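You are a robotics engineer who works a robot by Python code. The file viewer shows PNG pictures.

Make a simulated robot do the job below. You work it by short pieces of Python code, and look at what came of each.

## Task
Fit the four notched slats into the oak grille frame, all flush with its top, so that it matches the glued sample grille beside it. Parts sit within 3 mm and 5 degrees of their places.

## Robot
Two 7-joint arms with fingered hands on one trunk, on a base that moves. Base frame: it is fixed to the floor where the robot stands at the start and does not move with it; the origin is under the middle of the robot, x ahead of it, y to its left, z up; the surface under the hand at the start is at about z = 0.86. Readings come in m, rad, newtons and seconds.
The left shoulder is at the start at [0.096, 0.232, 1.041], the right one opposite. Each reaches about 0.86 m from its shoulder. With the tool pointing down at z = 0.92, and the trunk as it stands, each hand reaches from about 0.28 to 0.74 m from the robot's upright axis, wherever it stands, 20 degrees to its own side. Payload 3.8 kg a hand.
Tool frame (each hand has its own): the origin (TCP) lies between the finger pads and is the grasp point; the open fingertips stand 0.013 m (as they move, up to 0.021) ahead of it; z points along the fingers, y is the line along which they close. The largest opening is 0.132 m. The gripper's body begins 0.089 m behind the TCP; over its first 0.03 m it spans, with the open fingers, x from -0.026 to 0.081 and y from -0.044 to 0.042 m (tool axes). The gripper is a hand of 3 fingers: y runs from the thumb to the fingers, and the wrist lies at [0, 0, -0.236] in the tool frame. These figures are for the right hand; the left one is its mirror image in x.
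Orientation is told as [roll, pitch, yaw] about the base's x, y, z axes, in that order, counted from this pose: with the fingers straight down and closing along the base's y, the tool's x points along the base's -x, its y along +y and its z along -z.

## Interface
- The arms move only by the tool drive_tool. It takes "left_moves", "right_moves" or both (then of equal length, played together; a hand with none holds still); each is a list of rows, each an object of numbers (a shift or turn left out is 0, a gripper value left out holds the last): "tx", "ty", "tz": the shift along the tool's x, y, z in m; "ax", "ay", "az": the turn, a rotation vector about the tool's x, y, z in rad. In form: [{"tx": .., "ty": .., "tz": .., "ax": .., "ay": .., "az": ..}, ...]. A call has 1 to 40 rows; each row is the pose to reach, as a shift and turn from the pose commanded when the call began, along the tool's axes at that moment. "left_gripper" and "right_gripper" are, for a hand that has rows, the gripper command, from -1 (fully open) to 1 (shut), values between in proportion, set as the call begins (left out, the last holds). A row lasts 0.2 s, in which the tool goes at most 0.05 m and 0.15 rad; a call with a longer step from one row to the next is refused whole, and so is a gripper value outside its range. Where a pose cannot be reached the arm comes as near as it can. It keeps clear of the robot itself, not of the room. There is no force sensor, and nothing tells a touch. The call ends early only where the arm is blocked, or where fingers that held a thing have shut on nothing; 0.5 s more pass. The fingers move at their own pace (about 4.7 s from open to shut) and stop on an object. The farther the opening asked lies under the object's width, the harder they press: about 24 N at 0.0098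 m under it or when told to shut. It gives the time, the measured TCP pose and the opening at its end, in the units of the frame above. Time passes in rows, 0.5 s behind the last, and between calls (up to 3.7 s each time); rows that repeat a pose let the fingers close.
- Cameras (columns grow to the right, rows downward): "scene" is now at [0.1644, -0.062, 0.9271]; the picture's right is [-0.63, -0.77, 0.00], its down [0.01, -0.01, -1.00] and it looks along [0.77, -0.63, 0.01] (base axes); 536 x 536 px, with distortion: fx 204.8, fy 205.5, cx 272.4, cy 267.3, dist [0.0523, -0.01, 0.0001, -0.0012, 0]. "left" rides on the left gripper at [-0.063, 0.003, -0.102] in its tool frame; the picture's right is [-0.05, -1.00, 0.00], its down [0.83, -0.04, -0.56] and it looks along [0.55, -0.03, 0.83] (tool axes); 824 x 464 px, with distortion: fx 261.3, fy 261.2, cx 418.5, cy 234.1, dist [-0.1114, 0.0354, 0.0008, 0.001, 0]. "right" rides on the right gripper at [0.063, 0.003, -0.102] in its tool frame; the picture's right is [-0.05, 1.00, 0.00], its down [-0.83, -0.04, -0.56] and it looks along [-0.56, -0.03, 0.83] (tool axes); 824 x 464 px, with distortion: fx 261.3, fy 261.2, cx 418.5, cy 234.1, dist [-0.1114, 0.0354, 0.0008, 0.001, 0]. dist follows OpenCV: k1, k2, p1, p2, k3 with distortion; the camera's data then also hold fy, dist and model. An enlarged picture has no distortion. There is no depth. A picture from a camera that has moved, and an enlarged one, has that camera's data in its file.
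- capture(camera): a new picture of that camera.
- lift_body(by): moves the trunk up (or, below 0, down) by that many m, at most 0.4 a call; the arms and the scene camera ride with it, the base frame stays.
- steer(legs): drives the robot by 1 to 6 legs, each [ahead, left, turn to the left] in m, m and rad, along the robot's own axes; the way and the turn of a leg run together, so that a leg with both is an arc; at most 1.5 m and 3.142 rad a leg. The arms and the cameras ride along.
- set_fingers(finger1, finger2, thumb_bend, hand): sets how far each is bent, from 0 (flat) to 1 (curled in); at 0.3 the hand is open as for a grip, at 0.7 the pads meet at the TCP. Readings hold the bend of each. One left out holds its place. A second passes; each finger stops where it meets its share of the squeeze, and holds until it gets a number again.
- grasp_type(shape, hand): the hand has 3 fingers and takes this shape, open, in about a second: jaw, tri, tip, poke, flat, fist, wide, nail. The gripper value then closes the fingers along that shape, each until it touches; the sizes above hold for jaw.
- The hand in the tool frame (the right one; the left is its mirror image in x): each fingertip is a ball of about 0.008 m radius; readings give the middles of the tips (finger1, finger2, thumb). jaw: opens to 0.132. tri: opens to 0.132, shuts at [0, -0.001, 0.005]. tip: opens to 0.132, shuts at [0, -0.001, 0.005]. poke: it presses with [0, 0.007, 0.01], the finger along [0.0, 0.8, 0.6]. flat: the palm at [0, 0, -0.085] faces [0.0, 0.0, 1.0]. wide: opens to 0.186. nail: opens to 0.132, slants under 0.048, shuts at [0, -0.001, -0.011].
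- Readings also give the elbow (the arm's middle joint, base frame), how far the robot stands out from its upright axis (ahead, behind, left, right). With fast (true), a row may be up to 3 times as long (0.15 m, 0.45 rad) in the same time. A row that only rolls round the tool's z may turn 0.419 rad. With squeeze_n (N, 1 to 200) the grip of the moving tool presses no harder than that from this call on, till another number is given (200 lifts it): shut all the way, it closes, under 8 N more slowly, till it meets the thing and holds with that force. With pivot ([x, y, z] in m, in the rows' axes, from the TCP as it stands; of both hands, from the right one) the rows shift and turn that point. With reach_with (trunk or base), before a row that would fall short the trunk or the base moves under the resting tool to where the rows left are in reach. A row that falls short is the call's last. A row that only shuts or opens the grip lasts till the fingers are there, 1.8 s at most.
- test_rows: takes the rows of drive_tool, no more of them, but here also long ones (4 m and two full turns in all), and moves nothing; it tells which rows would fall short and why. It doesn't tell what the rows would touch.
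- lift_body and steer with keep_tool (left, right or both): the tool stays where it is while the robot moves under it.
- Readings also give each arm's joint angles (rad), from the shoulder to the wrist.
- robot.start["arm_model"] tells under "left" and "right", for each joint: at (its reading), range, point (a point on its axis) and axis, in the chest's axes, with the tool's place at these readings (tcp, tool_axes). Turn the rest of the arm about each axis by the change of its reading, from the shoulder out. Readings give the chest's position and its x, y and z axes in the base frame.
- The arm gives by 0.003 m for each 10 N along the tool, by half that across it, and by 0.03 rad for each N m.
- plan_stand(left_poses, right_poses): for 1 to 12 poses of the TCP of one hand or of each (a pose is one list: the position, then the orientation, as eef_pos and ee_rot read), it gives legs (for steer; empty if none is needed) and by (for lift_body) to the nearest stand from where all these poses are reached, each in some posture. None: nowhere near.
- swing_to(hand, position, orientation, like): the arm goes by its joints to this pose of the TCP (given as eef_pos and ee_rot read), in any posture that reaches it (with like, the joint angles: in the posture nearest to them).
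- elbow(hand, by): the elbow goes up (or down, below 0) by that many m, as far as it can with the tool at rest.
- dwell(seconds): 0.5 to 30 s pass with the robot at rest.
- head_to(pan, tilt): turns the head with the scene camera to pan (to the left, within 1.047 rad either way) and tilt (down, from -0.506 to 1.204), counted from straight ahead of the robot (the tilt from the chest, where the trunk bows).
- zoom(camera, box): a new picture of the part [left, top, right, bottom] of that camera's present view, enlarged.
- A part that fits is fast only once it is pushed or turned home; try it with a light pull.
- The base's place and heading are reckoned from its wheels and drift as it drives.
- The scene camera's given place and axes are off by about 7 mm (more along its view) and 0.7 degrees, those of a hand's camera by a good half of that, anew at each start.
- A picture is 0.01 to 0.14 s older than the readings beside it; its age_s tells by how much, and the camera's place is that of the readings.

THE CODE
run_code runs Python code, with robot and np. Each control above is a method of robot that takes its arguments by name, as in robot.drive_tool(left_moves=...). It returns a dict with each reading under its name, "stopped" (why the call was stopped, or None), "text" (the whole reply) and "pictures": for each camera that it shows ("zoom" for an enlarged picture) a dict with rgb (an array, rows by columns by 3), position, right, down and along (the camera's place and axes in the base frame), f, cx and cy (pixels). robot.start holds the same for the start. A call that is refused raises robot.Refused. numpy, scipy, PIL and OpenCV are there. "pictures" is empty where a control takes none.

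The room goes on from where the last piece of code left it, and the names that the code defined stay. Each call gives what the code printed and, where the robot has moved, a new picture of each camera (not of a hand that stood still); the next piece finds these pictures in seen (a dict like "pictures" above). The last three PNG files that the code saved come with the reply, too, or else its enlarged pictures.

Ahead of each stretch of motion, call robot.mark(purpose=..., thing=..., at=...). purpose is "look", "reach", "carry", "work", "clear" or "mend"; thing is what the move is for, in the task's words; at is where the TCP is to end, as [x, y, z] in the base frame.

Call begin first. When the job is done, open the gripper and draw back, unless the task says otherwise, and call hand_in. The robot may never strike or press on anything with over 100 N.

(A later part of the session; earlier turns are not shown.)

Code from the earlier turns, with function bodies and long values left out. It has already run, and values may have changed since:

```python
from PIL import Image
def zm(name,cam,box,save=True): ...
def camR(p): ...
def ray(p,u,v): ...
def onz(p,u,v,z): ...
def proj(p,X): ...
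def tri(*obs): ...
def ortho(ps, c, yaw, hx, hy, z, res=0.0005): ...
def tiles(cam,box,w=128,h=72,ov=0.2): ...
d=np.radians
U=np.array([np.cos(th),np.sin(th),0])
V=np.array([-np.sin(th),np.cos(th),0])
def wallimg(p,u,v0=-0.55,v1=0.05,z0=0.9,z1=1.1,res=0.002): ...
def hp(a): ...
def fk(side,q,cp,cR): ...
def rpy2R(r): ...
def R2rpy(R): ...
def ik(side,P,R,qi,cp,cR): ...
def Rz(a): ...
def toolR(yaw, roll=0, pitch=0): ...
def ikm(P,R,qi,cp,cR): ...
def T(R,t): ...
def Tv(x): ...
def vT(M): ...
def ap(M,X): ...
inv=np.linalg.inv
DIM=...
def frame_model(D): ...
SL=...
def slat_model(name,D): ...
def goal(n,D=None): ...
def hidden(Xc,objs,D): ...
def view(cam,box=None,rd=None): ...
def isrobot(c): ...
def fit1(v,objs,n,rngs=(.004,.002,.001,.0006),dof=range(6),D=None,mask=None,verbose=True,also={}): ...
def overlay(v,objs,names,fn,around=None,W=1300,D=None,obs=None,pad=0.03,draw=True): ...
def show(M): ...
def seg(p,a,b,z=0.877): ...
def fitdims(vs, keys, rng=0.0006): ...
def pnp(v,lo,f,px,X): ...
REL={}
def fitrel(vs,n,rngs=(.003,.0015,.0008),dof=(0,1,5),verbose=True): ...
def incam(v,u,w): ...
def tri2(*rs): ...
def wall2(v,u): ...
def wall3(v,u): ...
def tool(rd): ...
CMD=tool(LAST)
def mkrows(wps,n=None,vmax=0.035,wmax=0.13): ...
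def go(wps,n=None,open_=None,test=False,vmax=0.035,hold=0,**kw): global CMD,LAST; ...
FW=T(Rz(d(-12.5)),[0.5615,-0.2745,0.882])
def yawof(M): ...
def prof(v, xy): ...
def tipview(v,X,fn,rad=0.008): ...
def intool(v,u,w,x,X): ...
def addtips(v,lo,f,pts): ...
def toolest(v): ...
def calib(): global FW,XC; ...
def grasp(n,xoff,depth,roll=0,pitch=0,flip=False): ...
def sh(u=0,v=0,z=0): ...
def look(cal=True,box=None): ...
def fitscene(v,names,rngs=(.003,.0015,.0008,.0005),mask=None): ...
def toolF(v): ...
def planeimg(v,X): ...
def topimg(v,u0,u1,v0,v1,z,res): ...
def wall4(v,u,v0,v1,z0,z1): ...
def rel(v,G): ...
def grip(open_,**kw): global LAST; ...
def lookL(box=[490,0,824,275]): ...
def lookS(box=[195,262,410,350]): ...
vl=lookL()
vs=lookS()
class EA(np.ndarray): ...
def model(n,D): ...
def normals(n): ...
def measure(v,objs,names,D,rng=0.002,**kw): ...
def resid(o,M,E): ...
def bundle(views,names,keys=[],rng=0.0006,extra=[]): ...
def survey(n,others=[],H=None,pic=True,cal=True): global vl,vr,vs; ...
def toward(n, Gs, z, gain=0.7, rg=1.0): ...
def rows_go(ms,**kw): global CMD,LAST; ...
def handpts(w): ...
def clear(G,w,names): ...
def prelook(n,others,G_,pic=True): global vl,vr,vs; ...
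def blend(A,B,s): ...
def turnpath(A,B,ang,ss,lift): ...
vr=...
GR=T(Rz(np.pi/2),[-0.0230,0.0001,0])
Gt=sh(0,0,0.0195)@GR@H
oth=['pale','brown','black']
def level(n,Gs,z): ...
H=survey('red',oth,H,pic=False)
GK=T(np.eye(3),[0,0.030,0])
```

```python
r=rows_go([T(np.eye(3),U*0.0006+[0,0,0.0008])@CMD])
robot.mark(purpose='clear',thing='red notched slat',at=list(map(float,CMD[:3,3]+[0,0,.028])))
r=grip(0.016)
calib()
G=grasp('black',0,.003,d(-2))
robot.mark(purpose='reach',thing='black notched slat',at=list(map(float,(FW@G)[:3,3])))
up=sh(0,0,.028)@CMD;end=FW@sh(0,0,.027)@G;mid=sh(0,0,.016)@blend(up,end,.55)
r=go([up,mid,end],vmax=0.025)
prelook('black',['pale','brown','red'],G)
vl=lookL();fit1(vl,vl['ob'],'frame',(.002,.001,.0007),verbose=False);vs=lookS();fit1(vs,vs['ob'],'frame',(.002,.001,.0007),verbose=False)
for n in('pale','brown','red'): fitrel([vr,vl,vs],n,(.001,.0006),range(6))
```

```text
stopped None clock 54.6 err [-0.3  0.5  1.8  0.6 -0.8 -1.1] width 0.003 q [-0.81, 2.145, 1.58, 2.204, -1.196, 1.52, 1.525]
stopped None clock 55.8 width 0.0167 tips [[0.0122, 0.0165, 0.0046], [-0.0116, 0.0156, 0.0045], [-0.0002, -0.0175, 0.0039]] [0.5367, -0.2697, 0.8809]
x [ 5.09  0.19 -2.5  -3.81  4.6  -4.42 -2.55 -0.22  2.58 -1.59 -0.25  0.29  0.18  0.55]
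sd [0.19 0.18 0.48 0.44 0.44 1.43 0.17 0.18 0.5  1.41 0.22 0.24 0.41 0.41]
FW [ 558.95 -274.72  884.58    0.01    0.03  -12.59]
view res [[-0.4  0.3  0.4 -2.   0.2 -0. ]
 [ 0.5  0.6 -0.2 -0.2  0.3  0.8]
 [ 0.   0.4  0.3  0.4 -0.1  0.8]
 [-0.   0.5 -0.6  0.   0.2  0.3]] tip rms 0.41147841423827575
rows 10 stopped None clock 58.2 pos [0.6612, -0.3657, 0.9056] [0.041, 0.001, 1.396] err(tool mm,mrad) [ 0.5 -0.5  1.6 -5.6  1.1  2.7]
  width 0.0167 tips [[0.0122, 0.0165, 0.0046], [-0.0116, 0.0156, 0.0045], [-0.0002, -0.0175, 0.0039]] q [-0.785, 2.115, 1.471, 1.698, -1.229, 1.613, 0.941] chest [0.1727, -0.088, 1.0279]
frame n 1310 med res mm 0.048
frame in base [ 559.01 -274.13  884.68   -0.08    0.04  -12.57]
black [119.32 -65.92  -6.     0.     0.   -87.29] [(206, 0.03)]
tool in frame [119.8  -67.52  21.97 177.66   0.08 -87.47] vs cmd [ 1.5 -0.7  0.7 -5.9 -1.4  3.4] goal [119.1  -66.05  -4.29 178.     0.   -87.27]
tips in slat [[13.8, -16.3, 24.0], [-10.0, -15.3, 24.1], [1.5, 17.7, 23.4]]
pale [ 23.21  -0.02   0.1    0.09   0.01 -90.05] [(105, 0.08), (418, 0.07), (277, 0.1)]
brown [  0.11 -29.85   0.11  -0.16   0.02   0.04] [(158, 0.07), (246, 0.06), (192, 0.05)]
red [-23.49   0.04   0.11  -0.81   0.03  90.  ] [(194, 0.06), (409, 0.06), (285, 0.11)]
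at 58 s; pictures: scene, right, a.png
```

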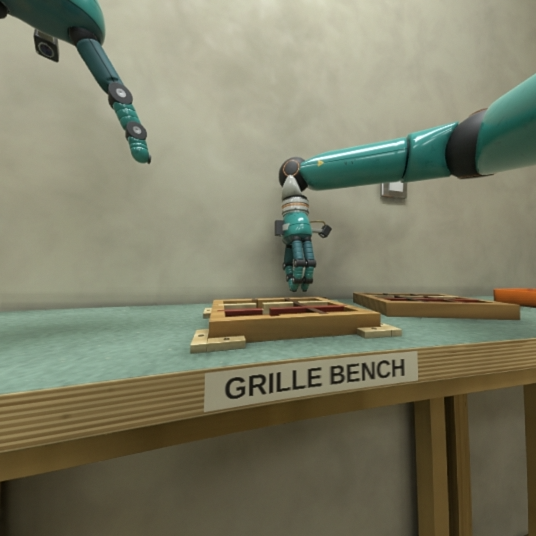

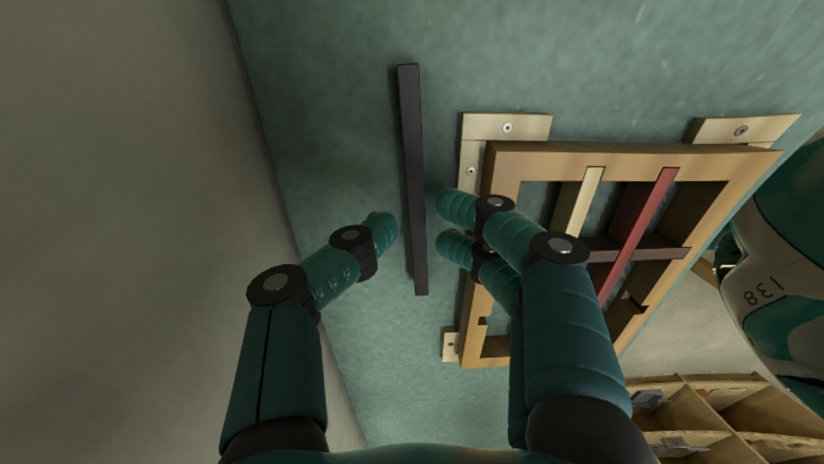

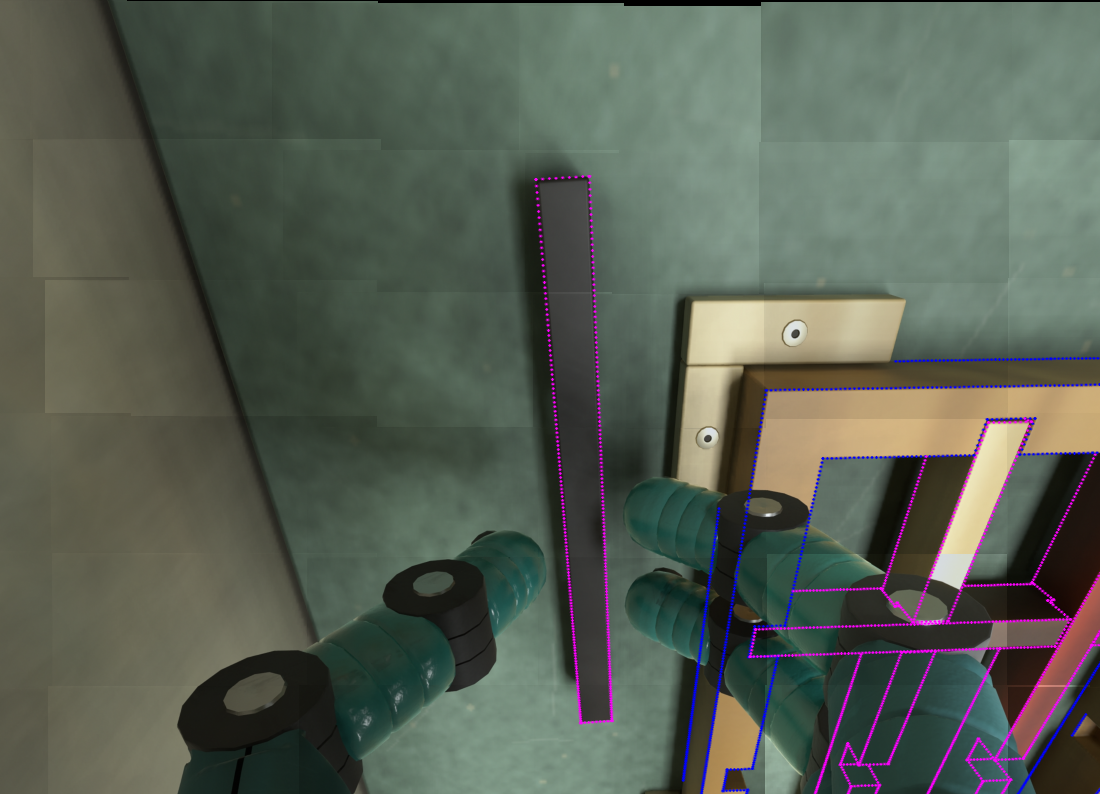

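```python
G=grasp('black',0,.003,d(-2))
r=go([blend(FW@G,rel(vr,G),0.85)],n=4)
prelook('black',['pale','brown','red'],G)
e=vT(inv(grasp('black',0,.003,d(-2)))@toolF(vr));print(e*1000)
if np.abs(e[:2]).max()<0.0013 and -0.0007<e[2]<0.0015:
    r=grip(0.0,squeeze_n=9);H=survey('black',['pale','brown','red'],pic=False)
    overlay(vl,vl['ob'],['black'],'a.png',pad=.15,W=900)
```

```text
rows 4 stopped None clock 59.5 pos [0.6605, -0.364, 0.8798] [0.031, 0.004, 1.396] err(tool mm,mrad) [ 0.3 -0.1  1.  -0.6  2.9  5.4]
  width 0.0167 tips [[0.0122, 0.0165, 0.0046], [-0.0116, 0.0156, 0.0045], [-0.0002, -0.0175, 0.0039]] q [-0.813, 2.115, 1.429, 1.735, -1.253, 1.534, 0.955] chest [0.1727, -0.0881, 1.0279]
frame n 1381 med res mm 0.049
frame in base [ 558.63 -273.95  884.49   -0.06    0.01  -12.57]
black [119.31 -65.88  -6.     0.     0.   -87.26] [(206, 0.05)]
tool in frame [119.45 -65.51  -4.39 178.18  -0.13 -87.48] vs cmd [ 0.8 -0.9  0.7 -1.9  1.   6.3] goal [118.99 -65.93  -4.29 178.     0.   -87.29]
tips in slat [[11.8, -16.5, -2.4], [-12.0, -15.5, -2.4], [-0.5, 17.5, -2.8]]
[-0.3582 -0.4981  0.0893  3.1322  2.1814  3.9201]
stopped None clock 60.8 width 0.0069 tips [[0.0122, 0.0102, 0.0049], [-0.012, 0.0102, 0.0047], [0.0002, -0.012, 0.0041]] [0.6605, -0.3639, 0.8797]
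frame n 1384 med res mm 0.051
frame in base [ 558.57 -273.99  884.64   -0.05    0.06  -12.57]
[0.049, 0.091, 0.044, 0.105, 0.077, 0.061] {'black': [119.67, -65.97, -5.67, 1.15, 0.25, -87.29]}
tool in frame [119.54 -65.38  -4.42 178.16  -0.15 -87.47] vs cmd [ 0.7 -1.   0.7 -2.2  1.2  6.2]
tips in slat [[11.6, -10.6, -3.0], [-12.6, -10.5, -3.0], [-0.3, 11.7, -3.5]] H [ -0.6   -0.07   1.25 177.01  -0.4   -0.17]
bottom ends [[123.43, -137.88, -23.98], [116.62, 6.13, -23.36]]
at 61 s; pictures: scene, right, a.png
```

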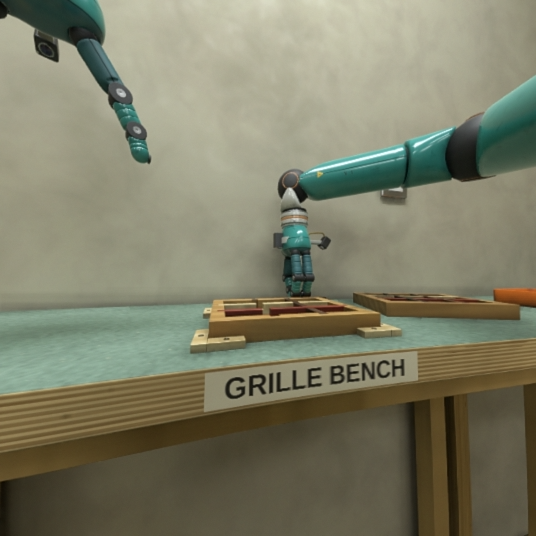

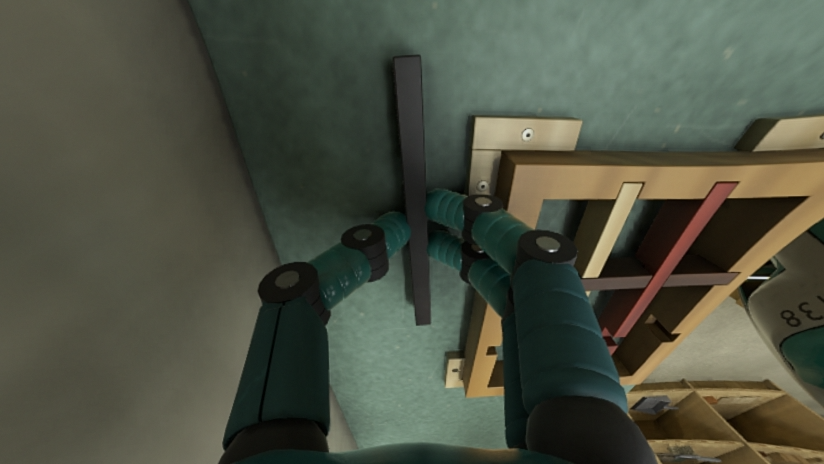

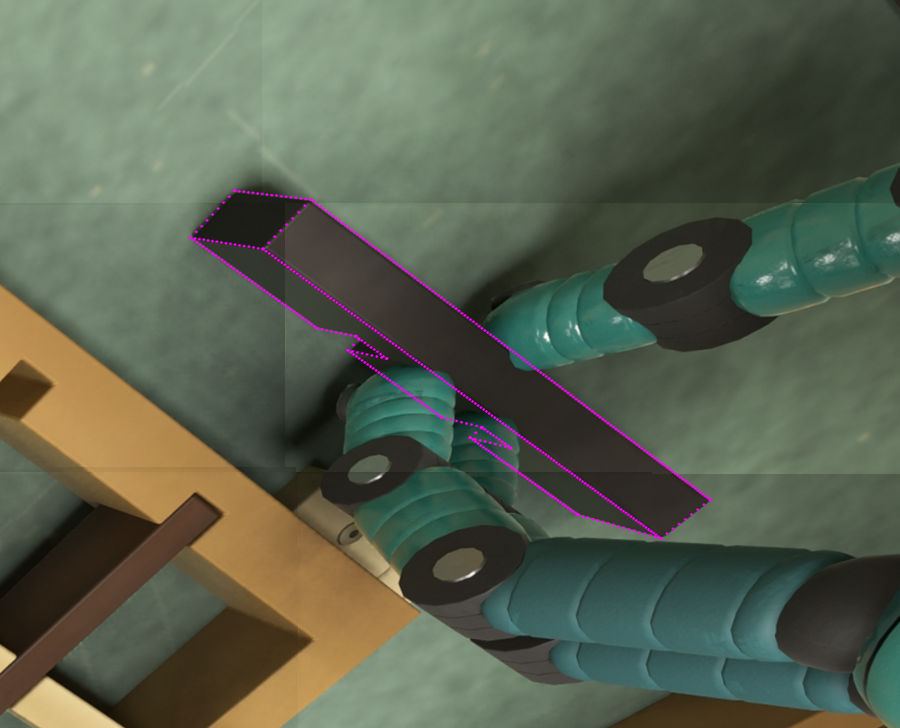

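```python
GK=T(np.eye(3),[-0.0001,0.030,0])
robot.mark(purpose='carry',thing='black notched slat',at=list(map(float,(FW@GK@H)[:3,3])))
up=sh(0,0,.032)@CMD;end=FW@sh(0.003,-0.002,0.033)@GK@H
ang=((yawof(end)-yawof(up))%(2*np.pi));print(ang)
wp=[up]+turnpath(up,end,ang,(.15,.5,.85),.010)+[end,FW@sh(0,0,0.0235)@GK@H]
t=robot.test_rows(right_moves=mkrows(wp+[FW@GK@H],None,0.03))['text'];print(t)
assert 'every row' in t
r=go(wp,vmax=0.03)
oth=['pale','brown','red']
H=survey('black',oth,H)
```

```text
1.5175411437218955
every row is in reach
right fingertips at the last pose, as now bent (base frame): [[0.574, -0.259, 0.881], [0.551, -0.254, 0.881], [0.568, -0.234, 0.881]]
rows 19 stopped None clock 64.9 pos [0.5653, -0.2462, 0.9092] [0.052, 0.001, 2.915] err(tool mm,mrad) [ 0.7  0.7  0.2 -0.1 -5.6  3.6]
  width 0.0062 tips [[0.0122, 0.0102, 0.0049], [-0.012, 0.0102, 0.0047], [0.0002, -0.012, 0.0041]] q [-0.721, 2.271, 1.574, 2.08, -1.187, 1.595, -0.026] chest [0.1736, -0.0888, 1.0267]
frame n 1564 med res mm 0.057
frame in base [ 558.8  -274.83  884.81    0.01   -0.07  -12.55]
[0.061, 0.052, 0.051, 0.076, 0.067, 0.094] {'black': [0.16, 29.83, 23.49, 0.16, 0.01, -0.6]}
tool in frame [ -0.27  29.4   24.5  177.01   0.08  -0.42] vs cmd [ 0.4  0.5  0.3 -0.  -8.5  3.9]
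tips in slat [[11.8, -10.8, -3.3], [-12.4, -10.9, -3.1], [-0.3, 11.3, -3.7]] H [ -0.43  -0.43   1.01 176.85   0.07   0.19]
bottom ends [[72.25, 29.12, 5.48], [-71.93, 30.64, 5.5]]
at 65 s; pictures: scene, right, b.png, c.png
```

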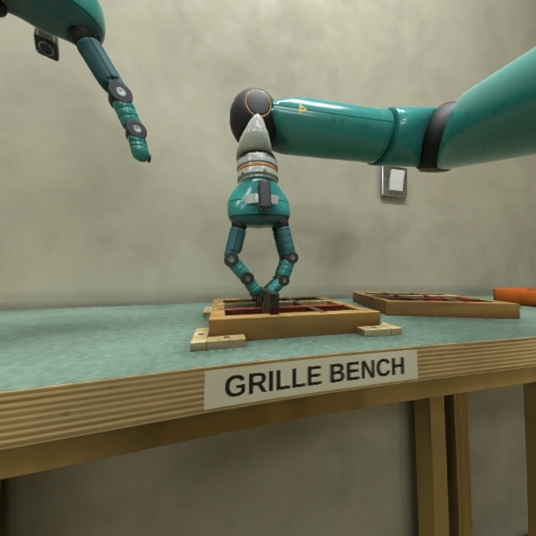

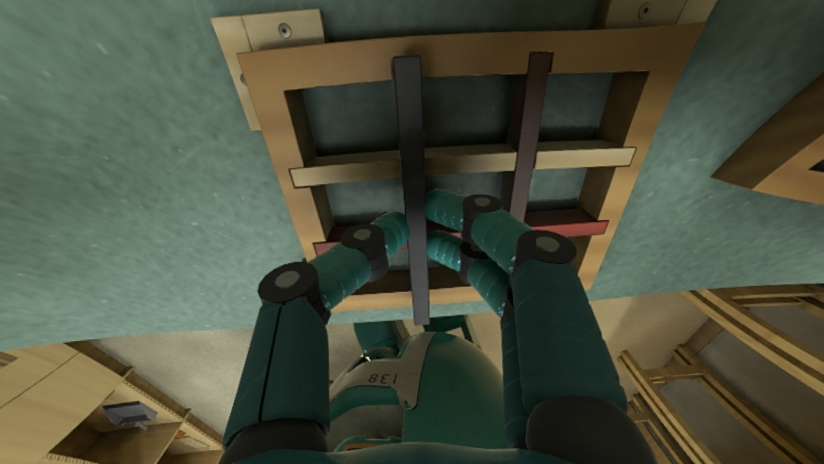

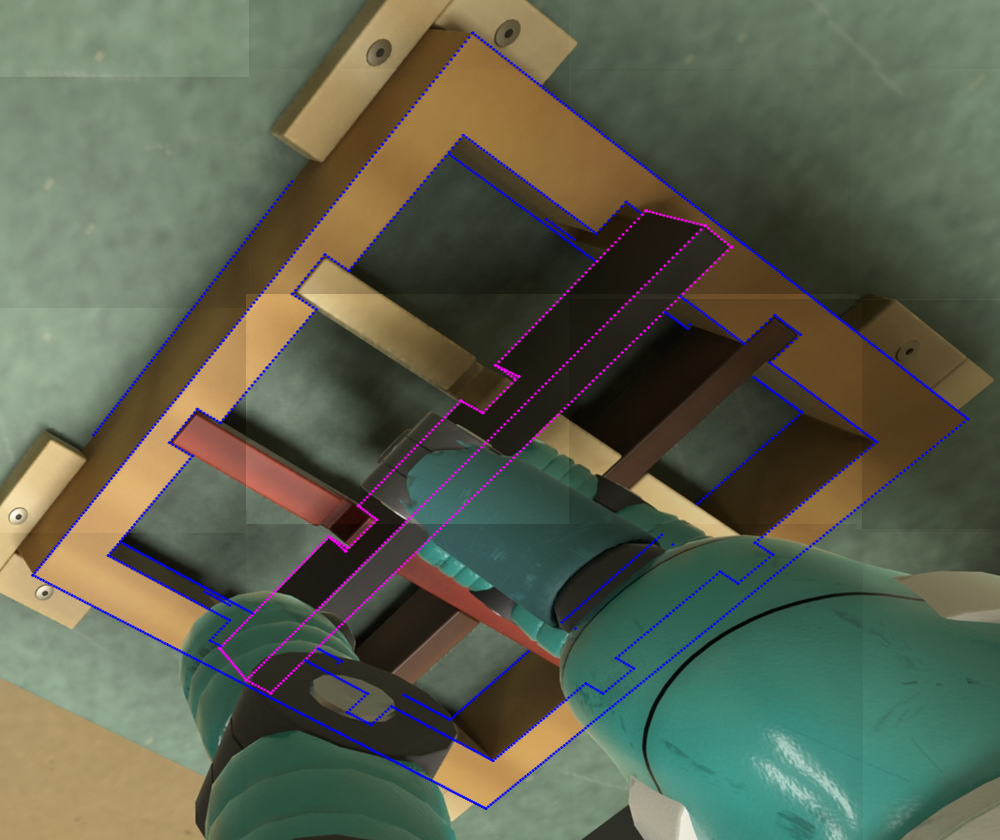

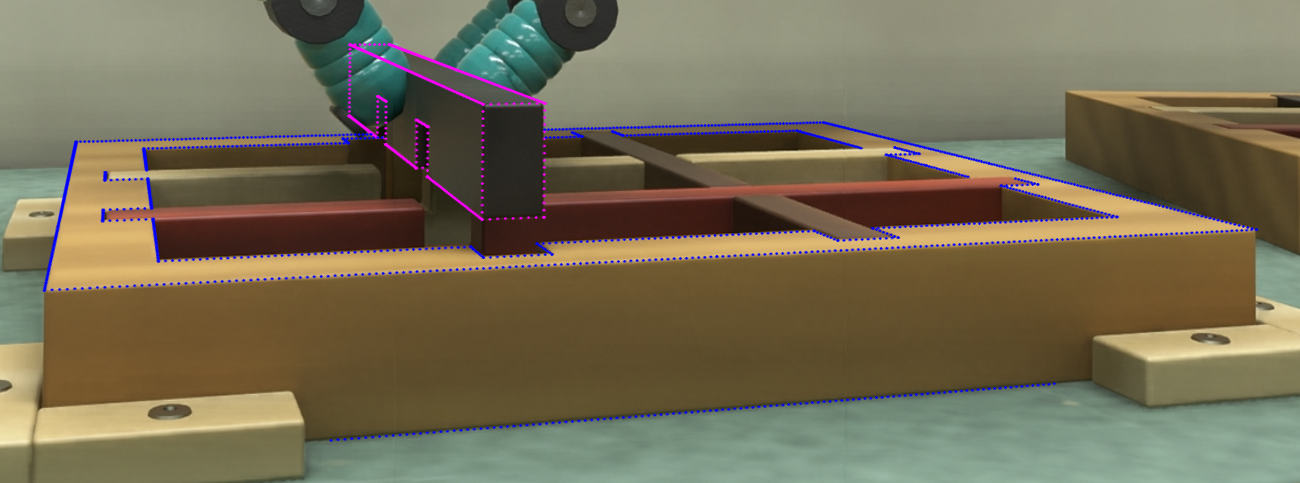

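```python
r=rows_go([toward('black',GK,z,0.8,0.9) for z in(0.0215,0.0195)])
H=survey('black',oth,H,pic=False);overlay(vs,vs['ob'],['black','frame'],'c.png',draw=False)
```

```text
stopped None clock 65.6 err [ 1.3  0.8 -0.8  0.5 -5.8  5. ] width 0.0062 q [-0.726, 2.271, 1.567, 2.086, -1.194, 1.587, -0.033]
frame n 1562 med res mm 0.057
frame in base [ 560.08 -274.56  885.85   -0.03   -0.11  -12.56]
[0.062, 0.06, 0.051, 0.064, 0.065, 0.09] {'black': [0.13, 29.7, 19.55, 0.14, 0.02, -0.09]}
tool in frame [ -0.28  29.27  20.57 176.98   0.07   0.11] vs cmd [ 0.6  0.8  0.2  2.  -8.6  4.2]
tips in slat [[11.8, -10.8, -3.3], [-12.4, -10.9, -3.1], [-0.3, 11.3, -3.7]] H [ -0.41  -0.43   1.02 176.84   0.06   0.2 ]
bottom ends [[72.22, 29.63, 1.53], [-71.96, 29.86, 1.57]]
at 66 s; pictures: scene, right, c.png
```

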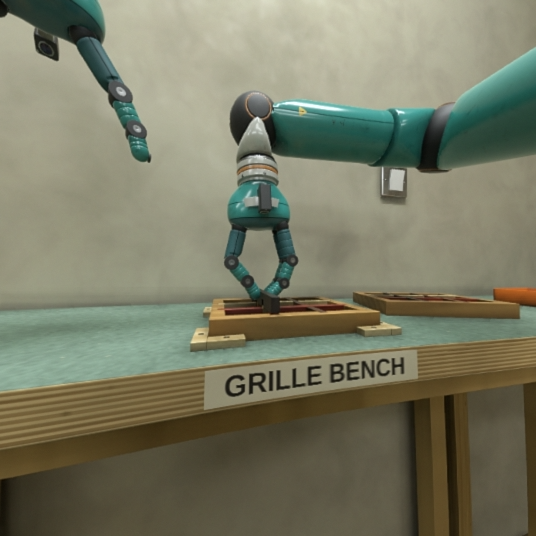

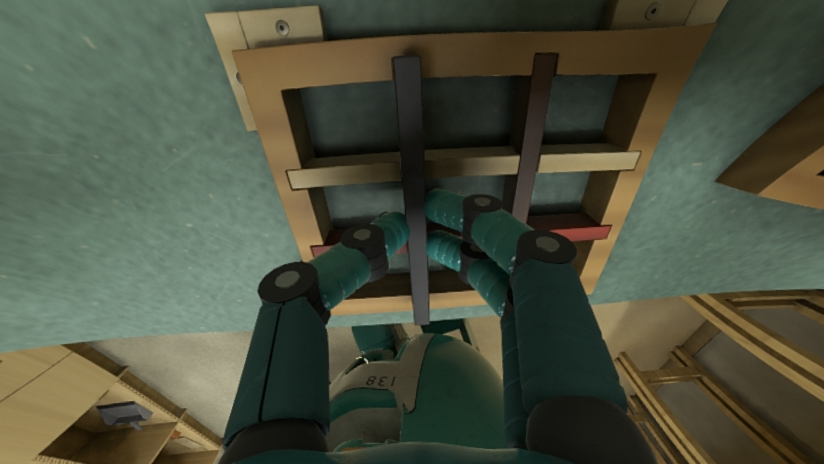

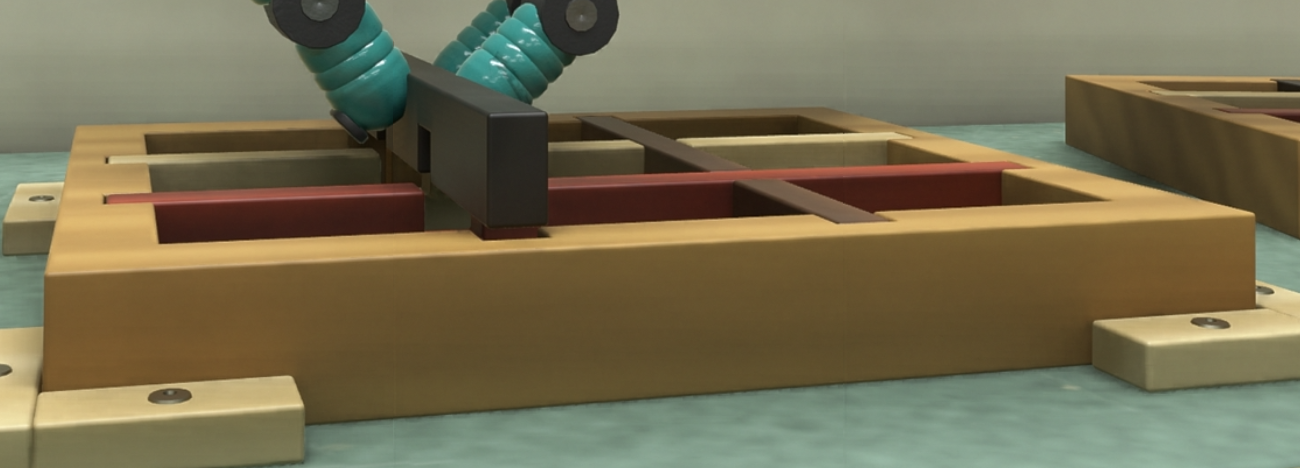

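```python
r=rows_go([toward('black',GK,z,0.8,0.8) for z in(0.0185,0.0165,0.0135)])
H=survey('black',oth,H,pic=False)
if level('black',GK,0.0135):
    robot.mark(purpose='work',thing='black notched slat, fitted into the frame',at=list(map(float,(FW@sh(0,0,.0075)@GK@H)[:3,3])))
    r=rows_go([toward('black',GK,z,0.8,0.5) for z in(0.011,0.009,0.0072)])
    H=survey('black',oth,H,pic=False)
overlay(vs,vs['ob'],['black','frame'],'c.png',draw=False)
for n in oth: fitrel([vr,vl,vs],n,(.001,.0006),range(6))
```

```text
stopped None clock 66.6 err [ 0.3 -0.   0.3  5.4 -6.1  6.3] width 0.0062 q [-0.733, 2.271, 1.557, 2.094, -1.204, 1.571, -0.028]
frame n 1579 med res mm 0.060
frame in base [ 559.32 -274.25  885.      0.04   -0.13  -12.57]
[0.067, 0.065, 0.051, 0.049, 0.063, 0.075] {'black': [-0.33, 29.91, 13.38, -0.03, 0.14, -0.13]}
tool in frame [ -0.88  29.46  14.39 176.99   0.11   0.07] vs cmd [ 0.1  0.8  0.4  4.2 -9.5  6.1]
tips in slat [[11.7, -10.8, -3.3], [-12.5, -10.9, -3.2], [-0.4, 11.3, -3.7]] H [ -0.56  -0.45   1.01 177.02  -0.03   0.2 ]
bottom ends [[71.72, 29.74, -4.8], [-72.46, 30.07, -4.44]]
stopped None clock 67.4 err [ 2.  -0.9  0.1 -0.8  2.1 -1.1] width 0.0062 q [-0.738, 2.274, 1.546, 2.105, -1.223, 1.557, -0.028]
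frame n 1572 med res mm 0.058
frame in base [ 559.11 -274.07  884.95   -0.03   -0.1   -12.55]
[0.067, 0.072, 0.05, 0.034, 0.063, 0.089] {'black': [0.25, 30.4, 7.69, -0.38, -0.42, 0.04]}
tool in frame [ -0.25  29.98   8.68 176.84  -0.4    0.56] vs cmd [ 0.5  0.4 -0.1  1.2 -1.5 -0.9]
tips in slat [[11.8, -10.7, -3.4], [-12.4, -11.0, -3.2], [-0.4, 11.4, -3.7]] H [ -0.49  -0.43   0.99 177.23   0.02   0.52]
bottom ends [[72.47, 30.33, -9.78], [-71.7, 30.23, -10.84]]
pale [ 23.26   0.01   0.15  -0.06   0.   -90.03] [(360, 0.04), (203, 0.08), (195, 0.08)]
brown [  0.05 -29.85   0.18   0.46  -0.05   0.13] [(151, 0.06), (161, 0.08), (205, 0.04)]
red [-23.48   0.02   0.12  -0.85   0.01  90.05] [(158, 0.09), (172, 0.08), (228, 0.1)]
at 67 s; pictures: scene, right, c.png
```

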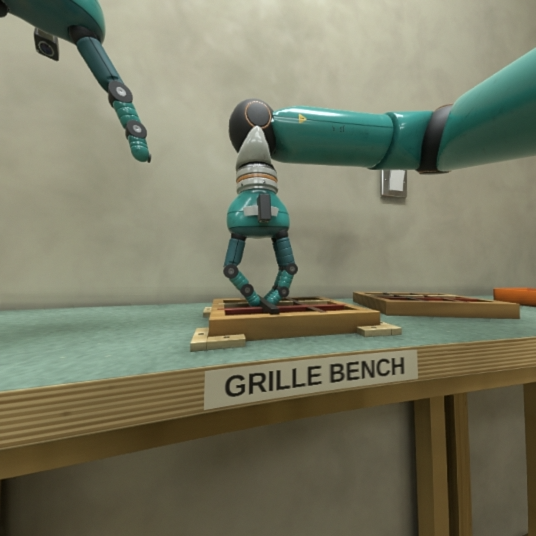

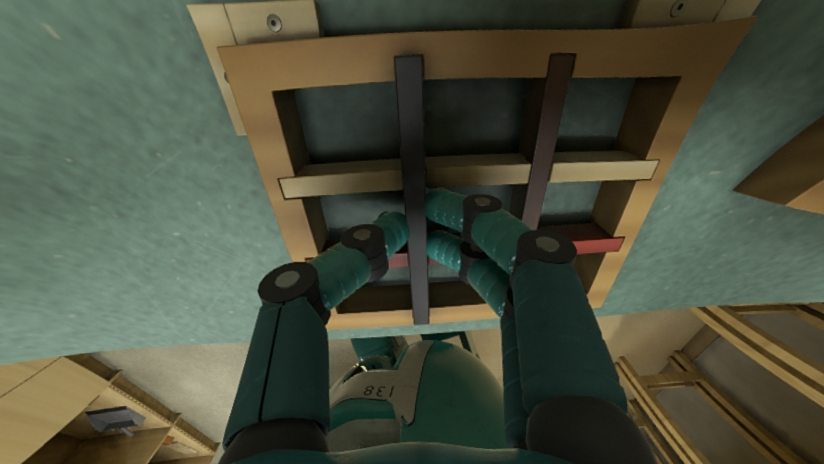

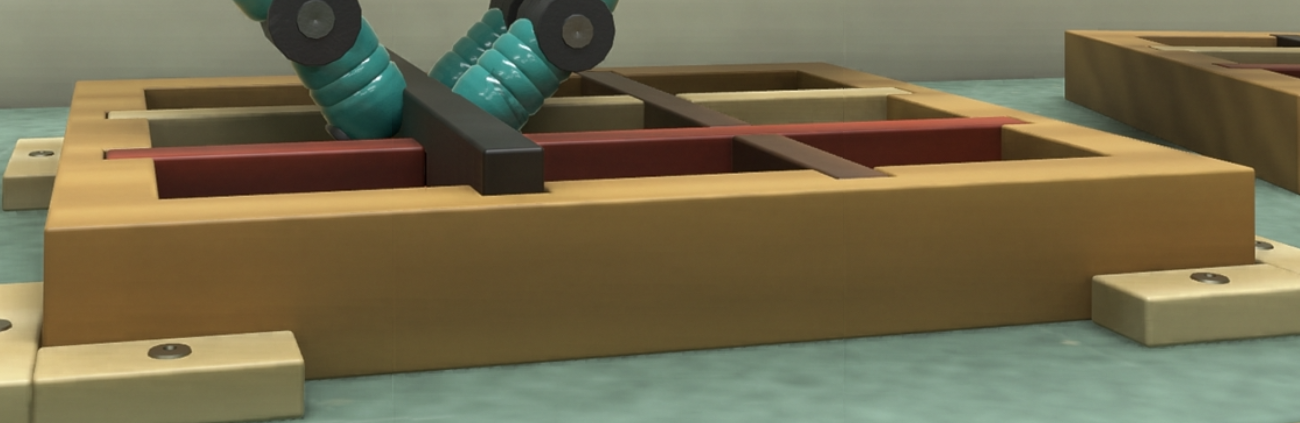

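```python
r=grip(0.015)
vr=look();fitscene(vr,oth)
vl=lookL();fit1(vl,vl['ob'],'frame',(.002,.001,.0007),verbose=False);vs=lookS();fit1(vs,vs['ob'],'frame',(.002,.001,.0007),verbose=False)
overlay(vl,vl['ob'],['black','frame'],'b.png',draw=False,W=900);overlay(vs,vs['ob'],['black','frame'],'c.png',draw=False)
```

```text
stopped None clock 68.4 width 0.013 tips [[0.0125, 0.0149, 0.0055], [-0.012, 0.0158, 0.005], [-0.0004, -0.0154, 0.0037]] [0.5669, -0.2445, 0.8932]
frame n 1559 med res mm 0.065
frame in base [ 559.   -274.12  884.98    0.07   -0.11  -12.51]
at 68 s; pictures: scene, right, b.png, c.png
```

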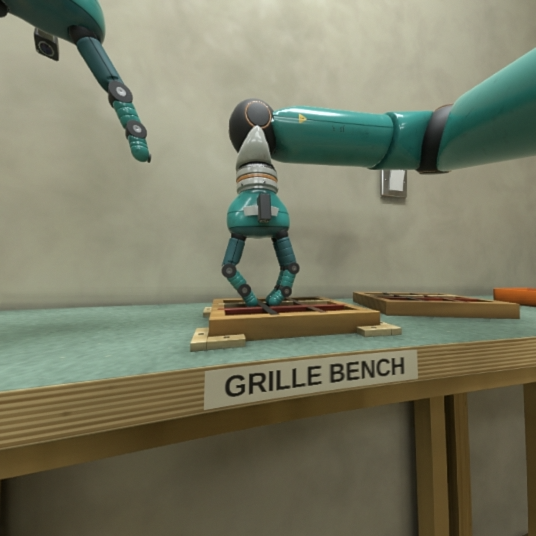

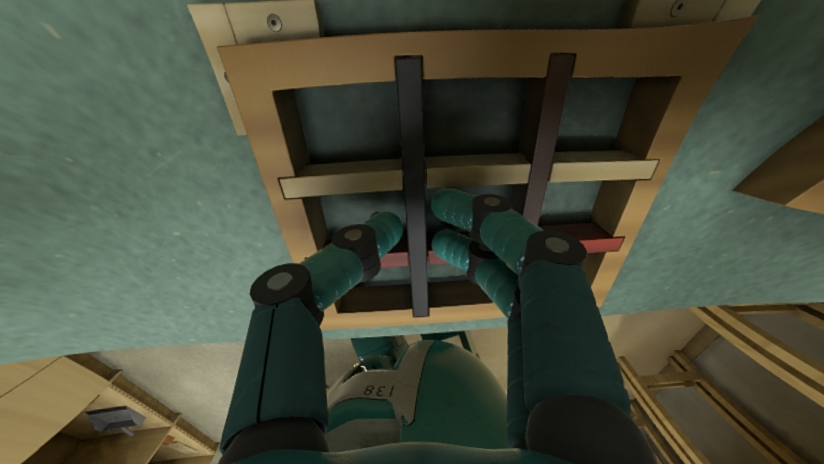

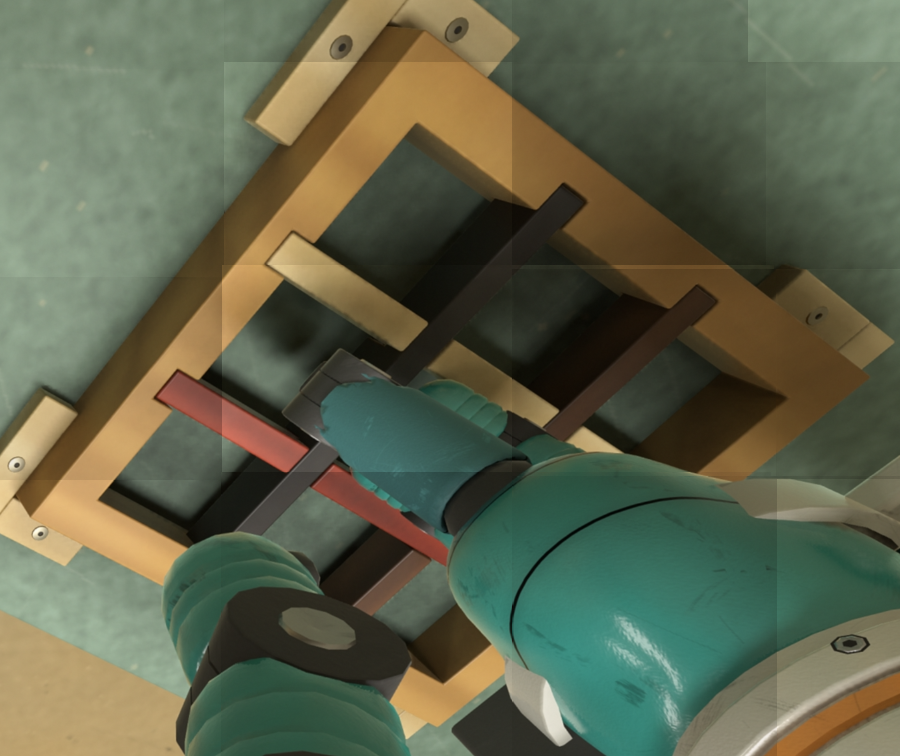

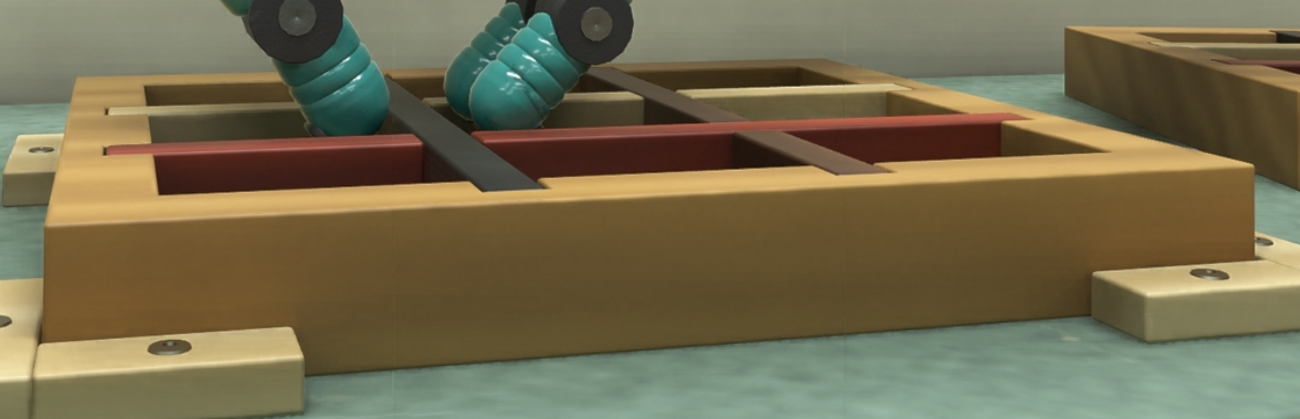

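```python
REL['black']=GK.copy();fitrel([vr,vl,vs],'black',(.002,.001,.0006),range(6))
assert abs(REL['black'][2,3])<0.0006
end=T(np.eye(3),-U*0.03-V*0.07+[0,0,0.14])@CMD;wp=[sh(0,0,.04)@CMD,end]
t=robot.test_rows(right_moves=mkrows(wp,18))['text'];print(t);assert 'every row' in t
robot.mark(purpose='clear',thing='finished grille',at=list(map(float,end[:3,3])))
r=go(wp,n=18,open_=0.132)
allS=['pale','brown','red','black']
vr=look();fitscene(vr,allS)
vl=lookL();fit1(vl,vl['ob'],'frame',(.002,.001,.0007),verbose=False);vs=lookS([195,262,530,350]);fit1(vs,vs['ob'],'frame',(.002,.001,.0007),verbose=False)
for n in allS:
    fitrel([vr,vl,vs],n,(.002,.001,.0006),range(6));L=DIM[SL[n][0]]
    print('   top at ends, mm over frame top',(ap(REL[n],np.array([[L,0,0],[-L,0,0]]))[:,2]*1000).round(2))
fitrel([vr],'sample',(.002,.001))
overlay(vs,vs['ob'],['frame'],'c.png',draw=False)
Image.fromarray(topimg(vr,-0.1,0.16,-0.44,0.13,0,0.00045)).save('a.png')
overlay(vl,vl['ob'],['frame'],'b.png',draw=False,W=900)
```

```text
black [ 0.61 30.34  0.27  0.68  0.05 -0.01] [(206, 0.09), (159, 0.06), (153, 0.04)]
every row is in reach
right fingertips at the last pose, as now bent (base frame): [[0.529, -0.324, 1.028], [0.506, -0.319, 1.028], [0.524, -0.291, 1.028]]
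rows 18 stopped None clock 72.4 pos [0.5206, -0.3067, 1.0327] [0.054, 0.008, 2.933] err(tool mm,mrad) [ 0.2 -0.2  0.4  2.2  0.1 -2.2]
  width 0.1306 tips [[0.0126, 0.074, 0.0049], [-0.0123, 0.0733, 0.0046], [-0.0001, -0.0751, 0.0037]] q [-0.483, 2.11, 1.723, 2.032, -0.948, 1.95, -0.082] chest [0.1731, -0.0878, 1.0272]
frame n 2488 med res mm 0.073
frame in base [ 559.09 -274.13  883.69    0.11   -0.03  -12.53]
pale [ 23.1   -0.01   0.1    0.25  -0.01 -89.97] [(410, 0.04), (347, 0.09), (245, 0.08)]
   top at ends, mm over frame top [0.12 0.09]
brown [  0.13 -29.9    0.13   0.31   0.2   -0.33] [(336, 0.12), (241, 0.08), (195, 0.04)]
   top at ends, mm over frame top [-0.13  0.38]
red [-23.2   -0.02   0.13  -0.64   0.03  89.82] [(364, 0.08), (361, 0.05), (249, 0.08)]
   top at ends, mm over frame top [0.08 0.17]
black [ 0.58 30.33  0.21 -0.28  0.01  0.  ] [(257, 0.11), (232, 0.08), (204, 0.13)]
   top at ends, mm over frame top [0.19 0.22]
sample [  44.32 -300.16    0.25   -0.05    0.01  -16.87] [(771, 0.15)]
at 72 s; pictures: scene, right, c.png, a.png, b.png
```

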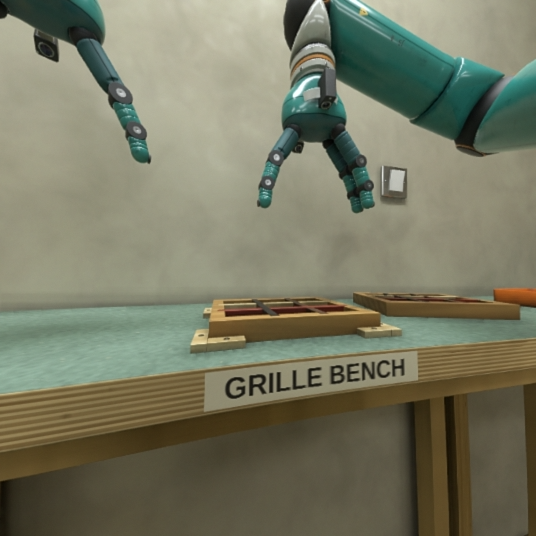

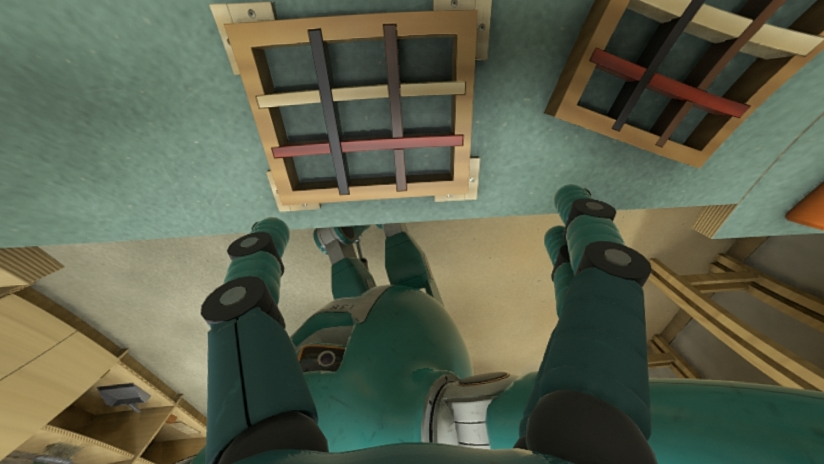

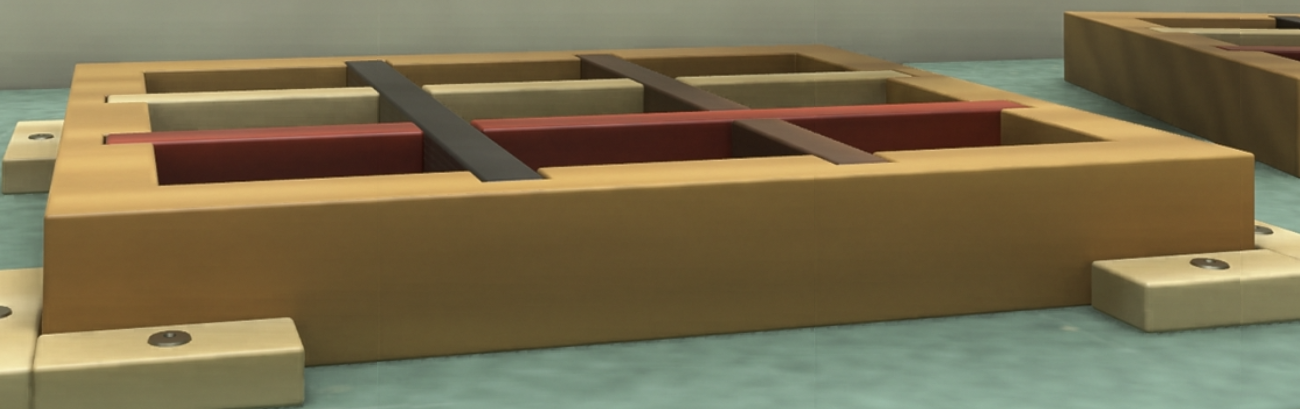

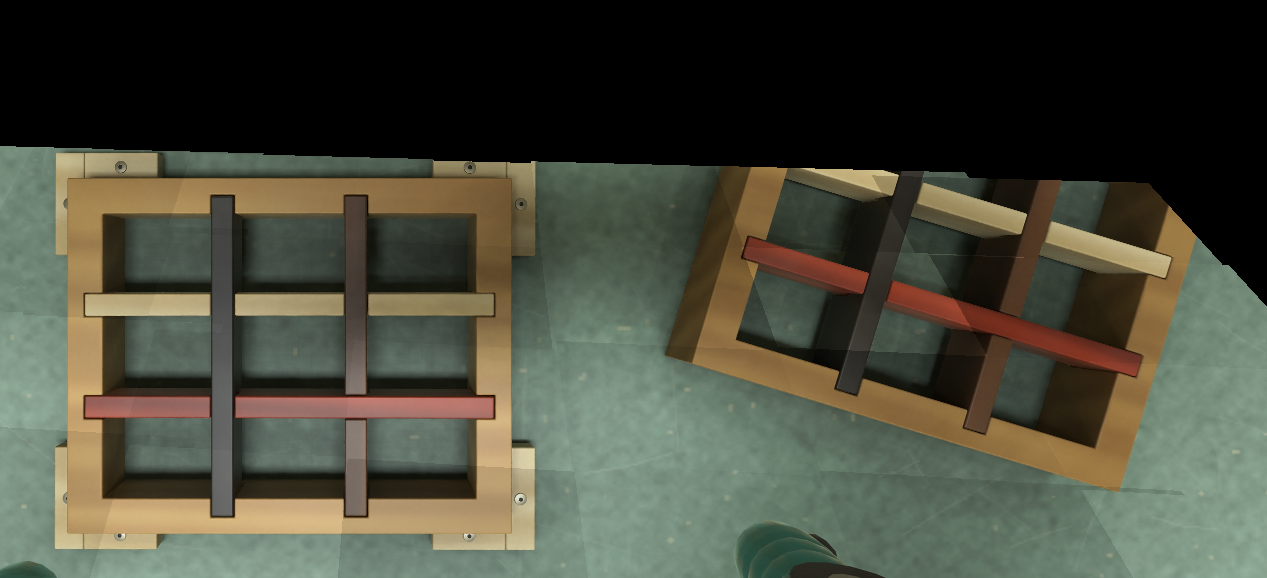

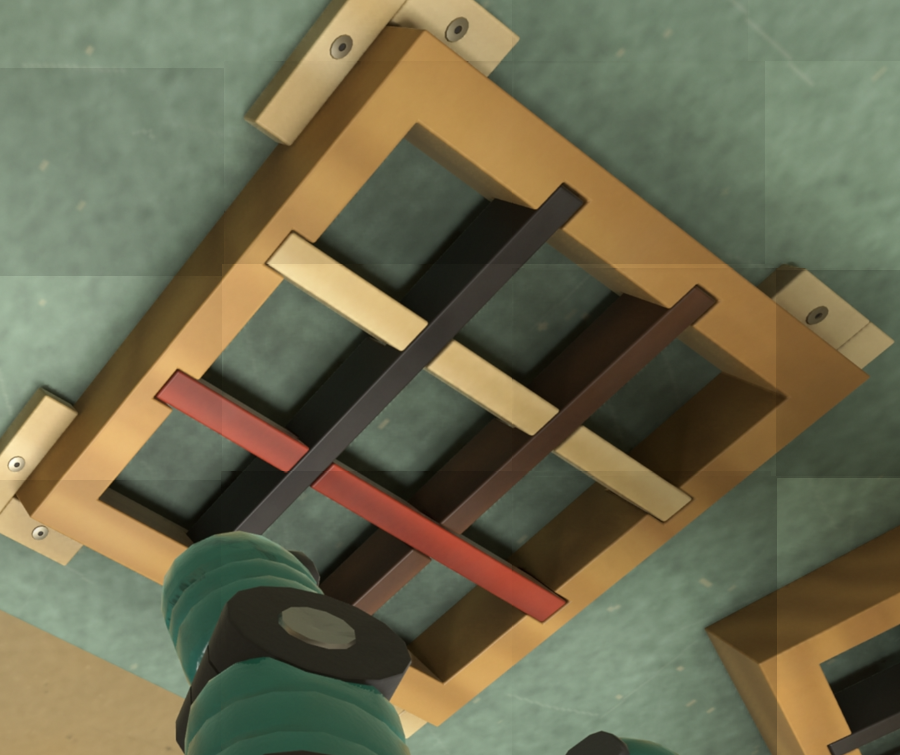

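Request:
hand_in()

```text
Handed in.
```

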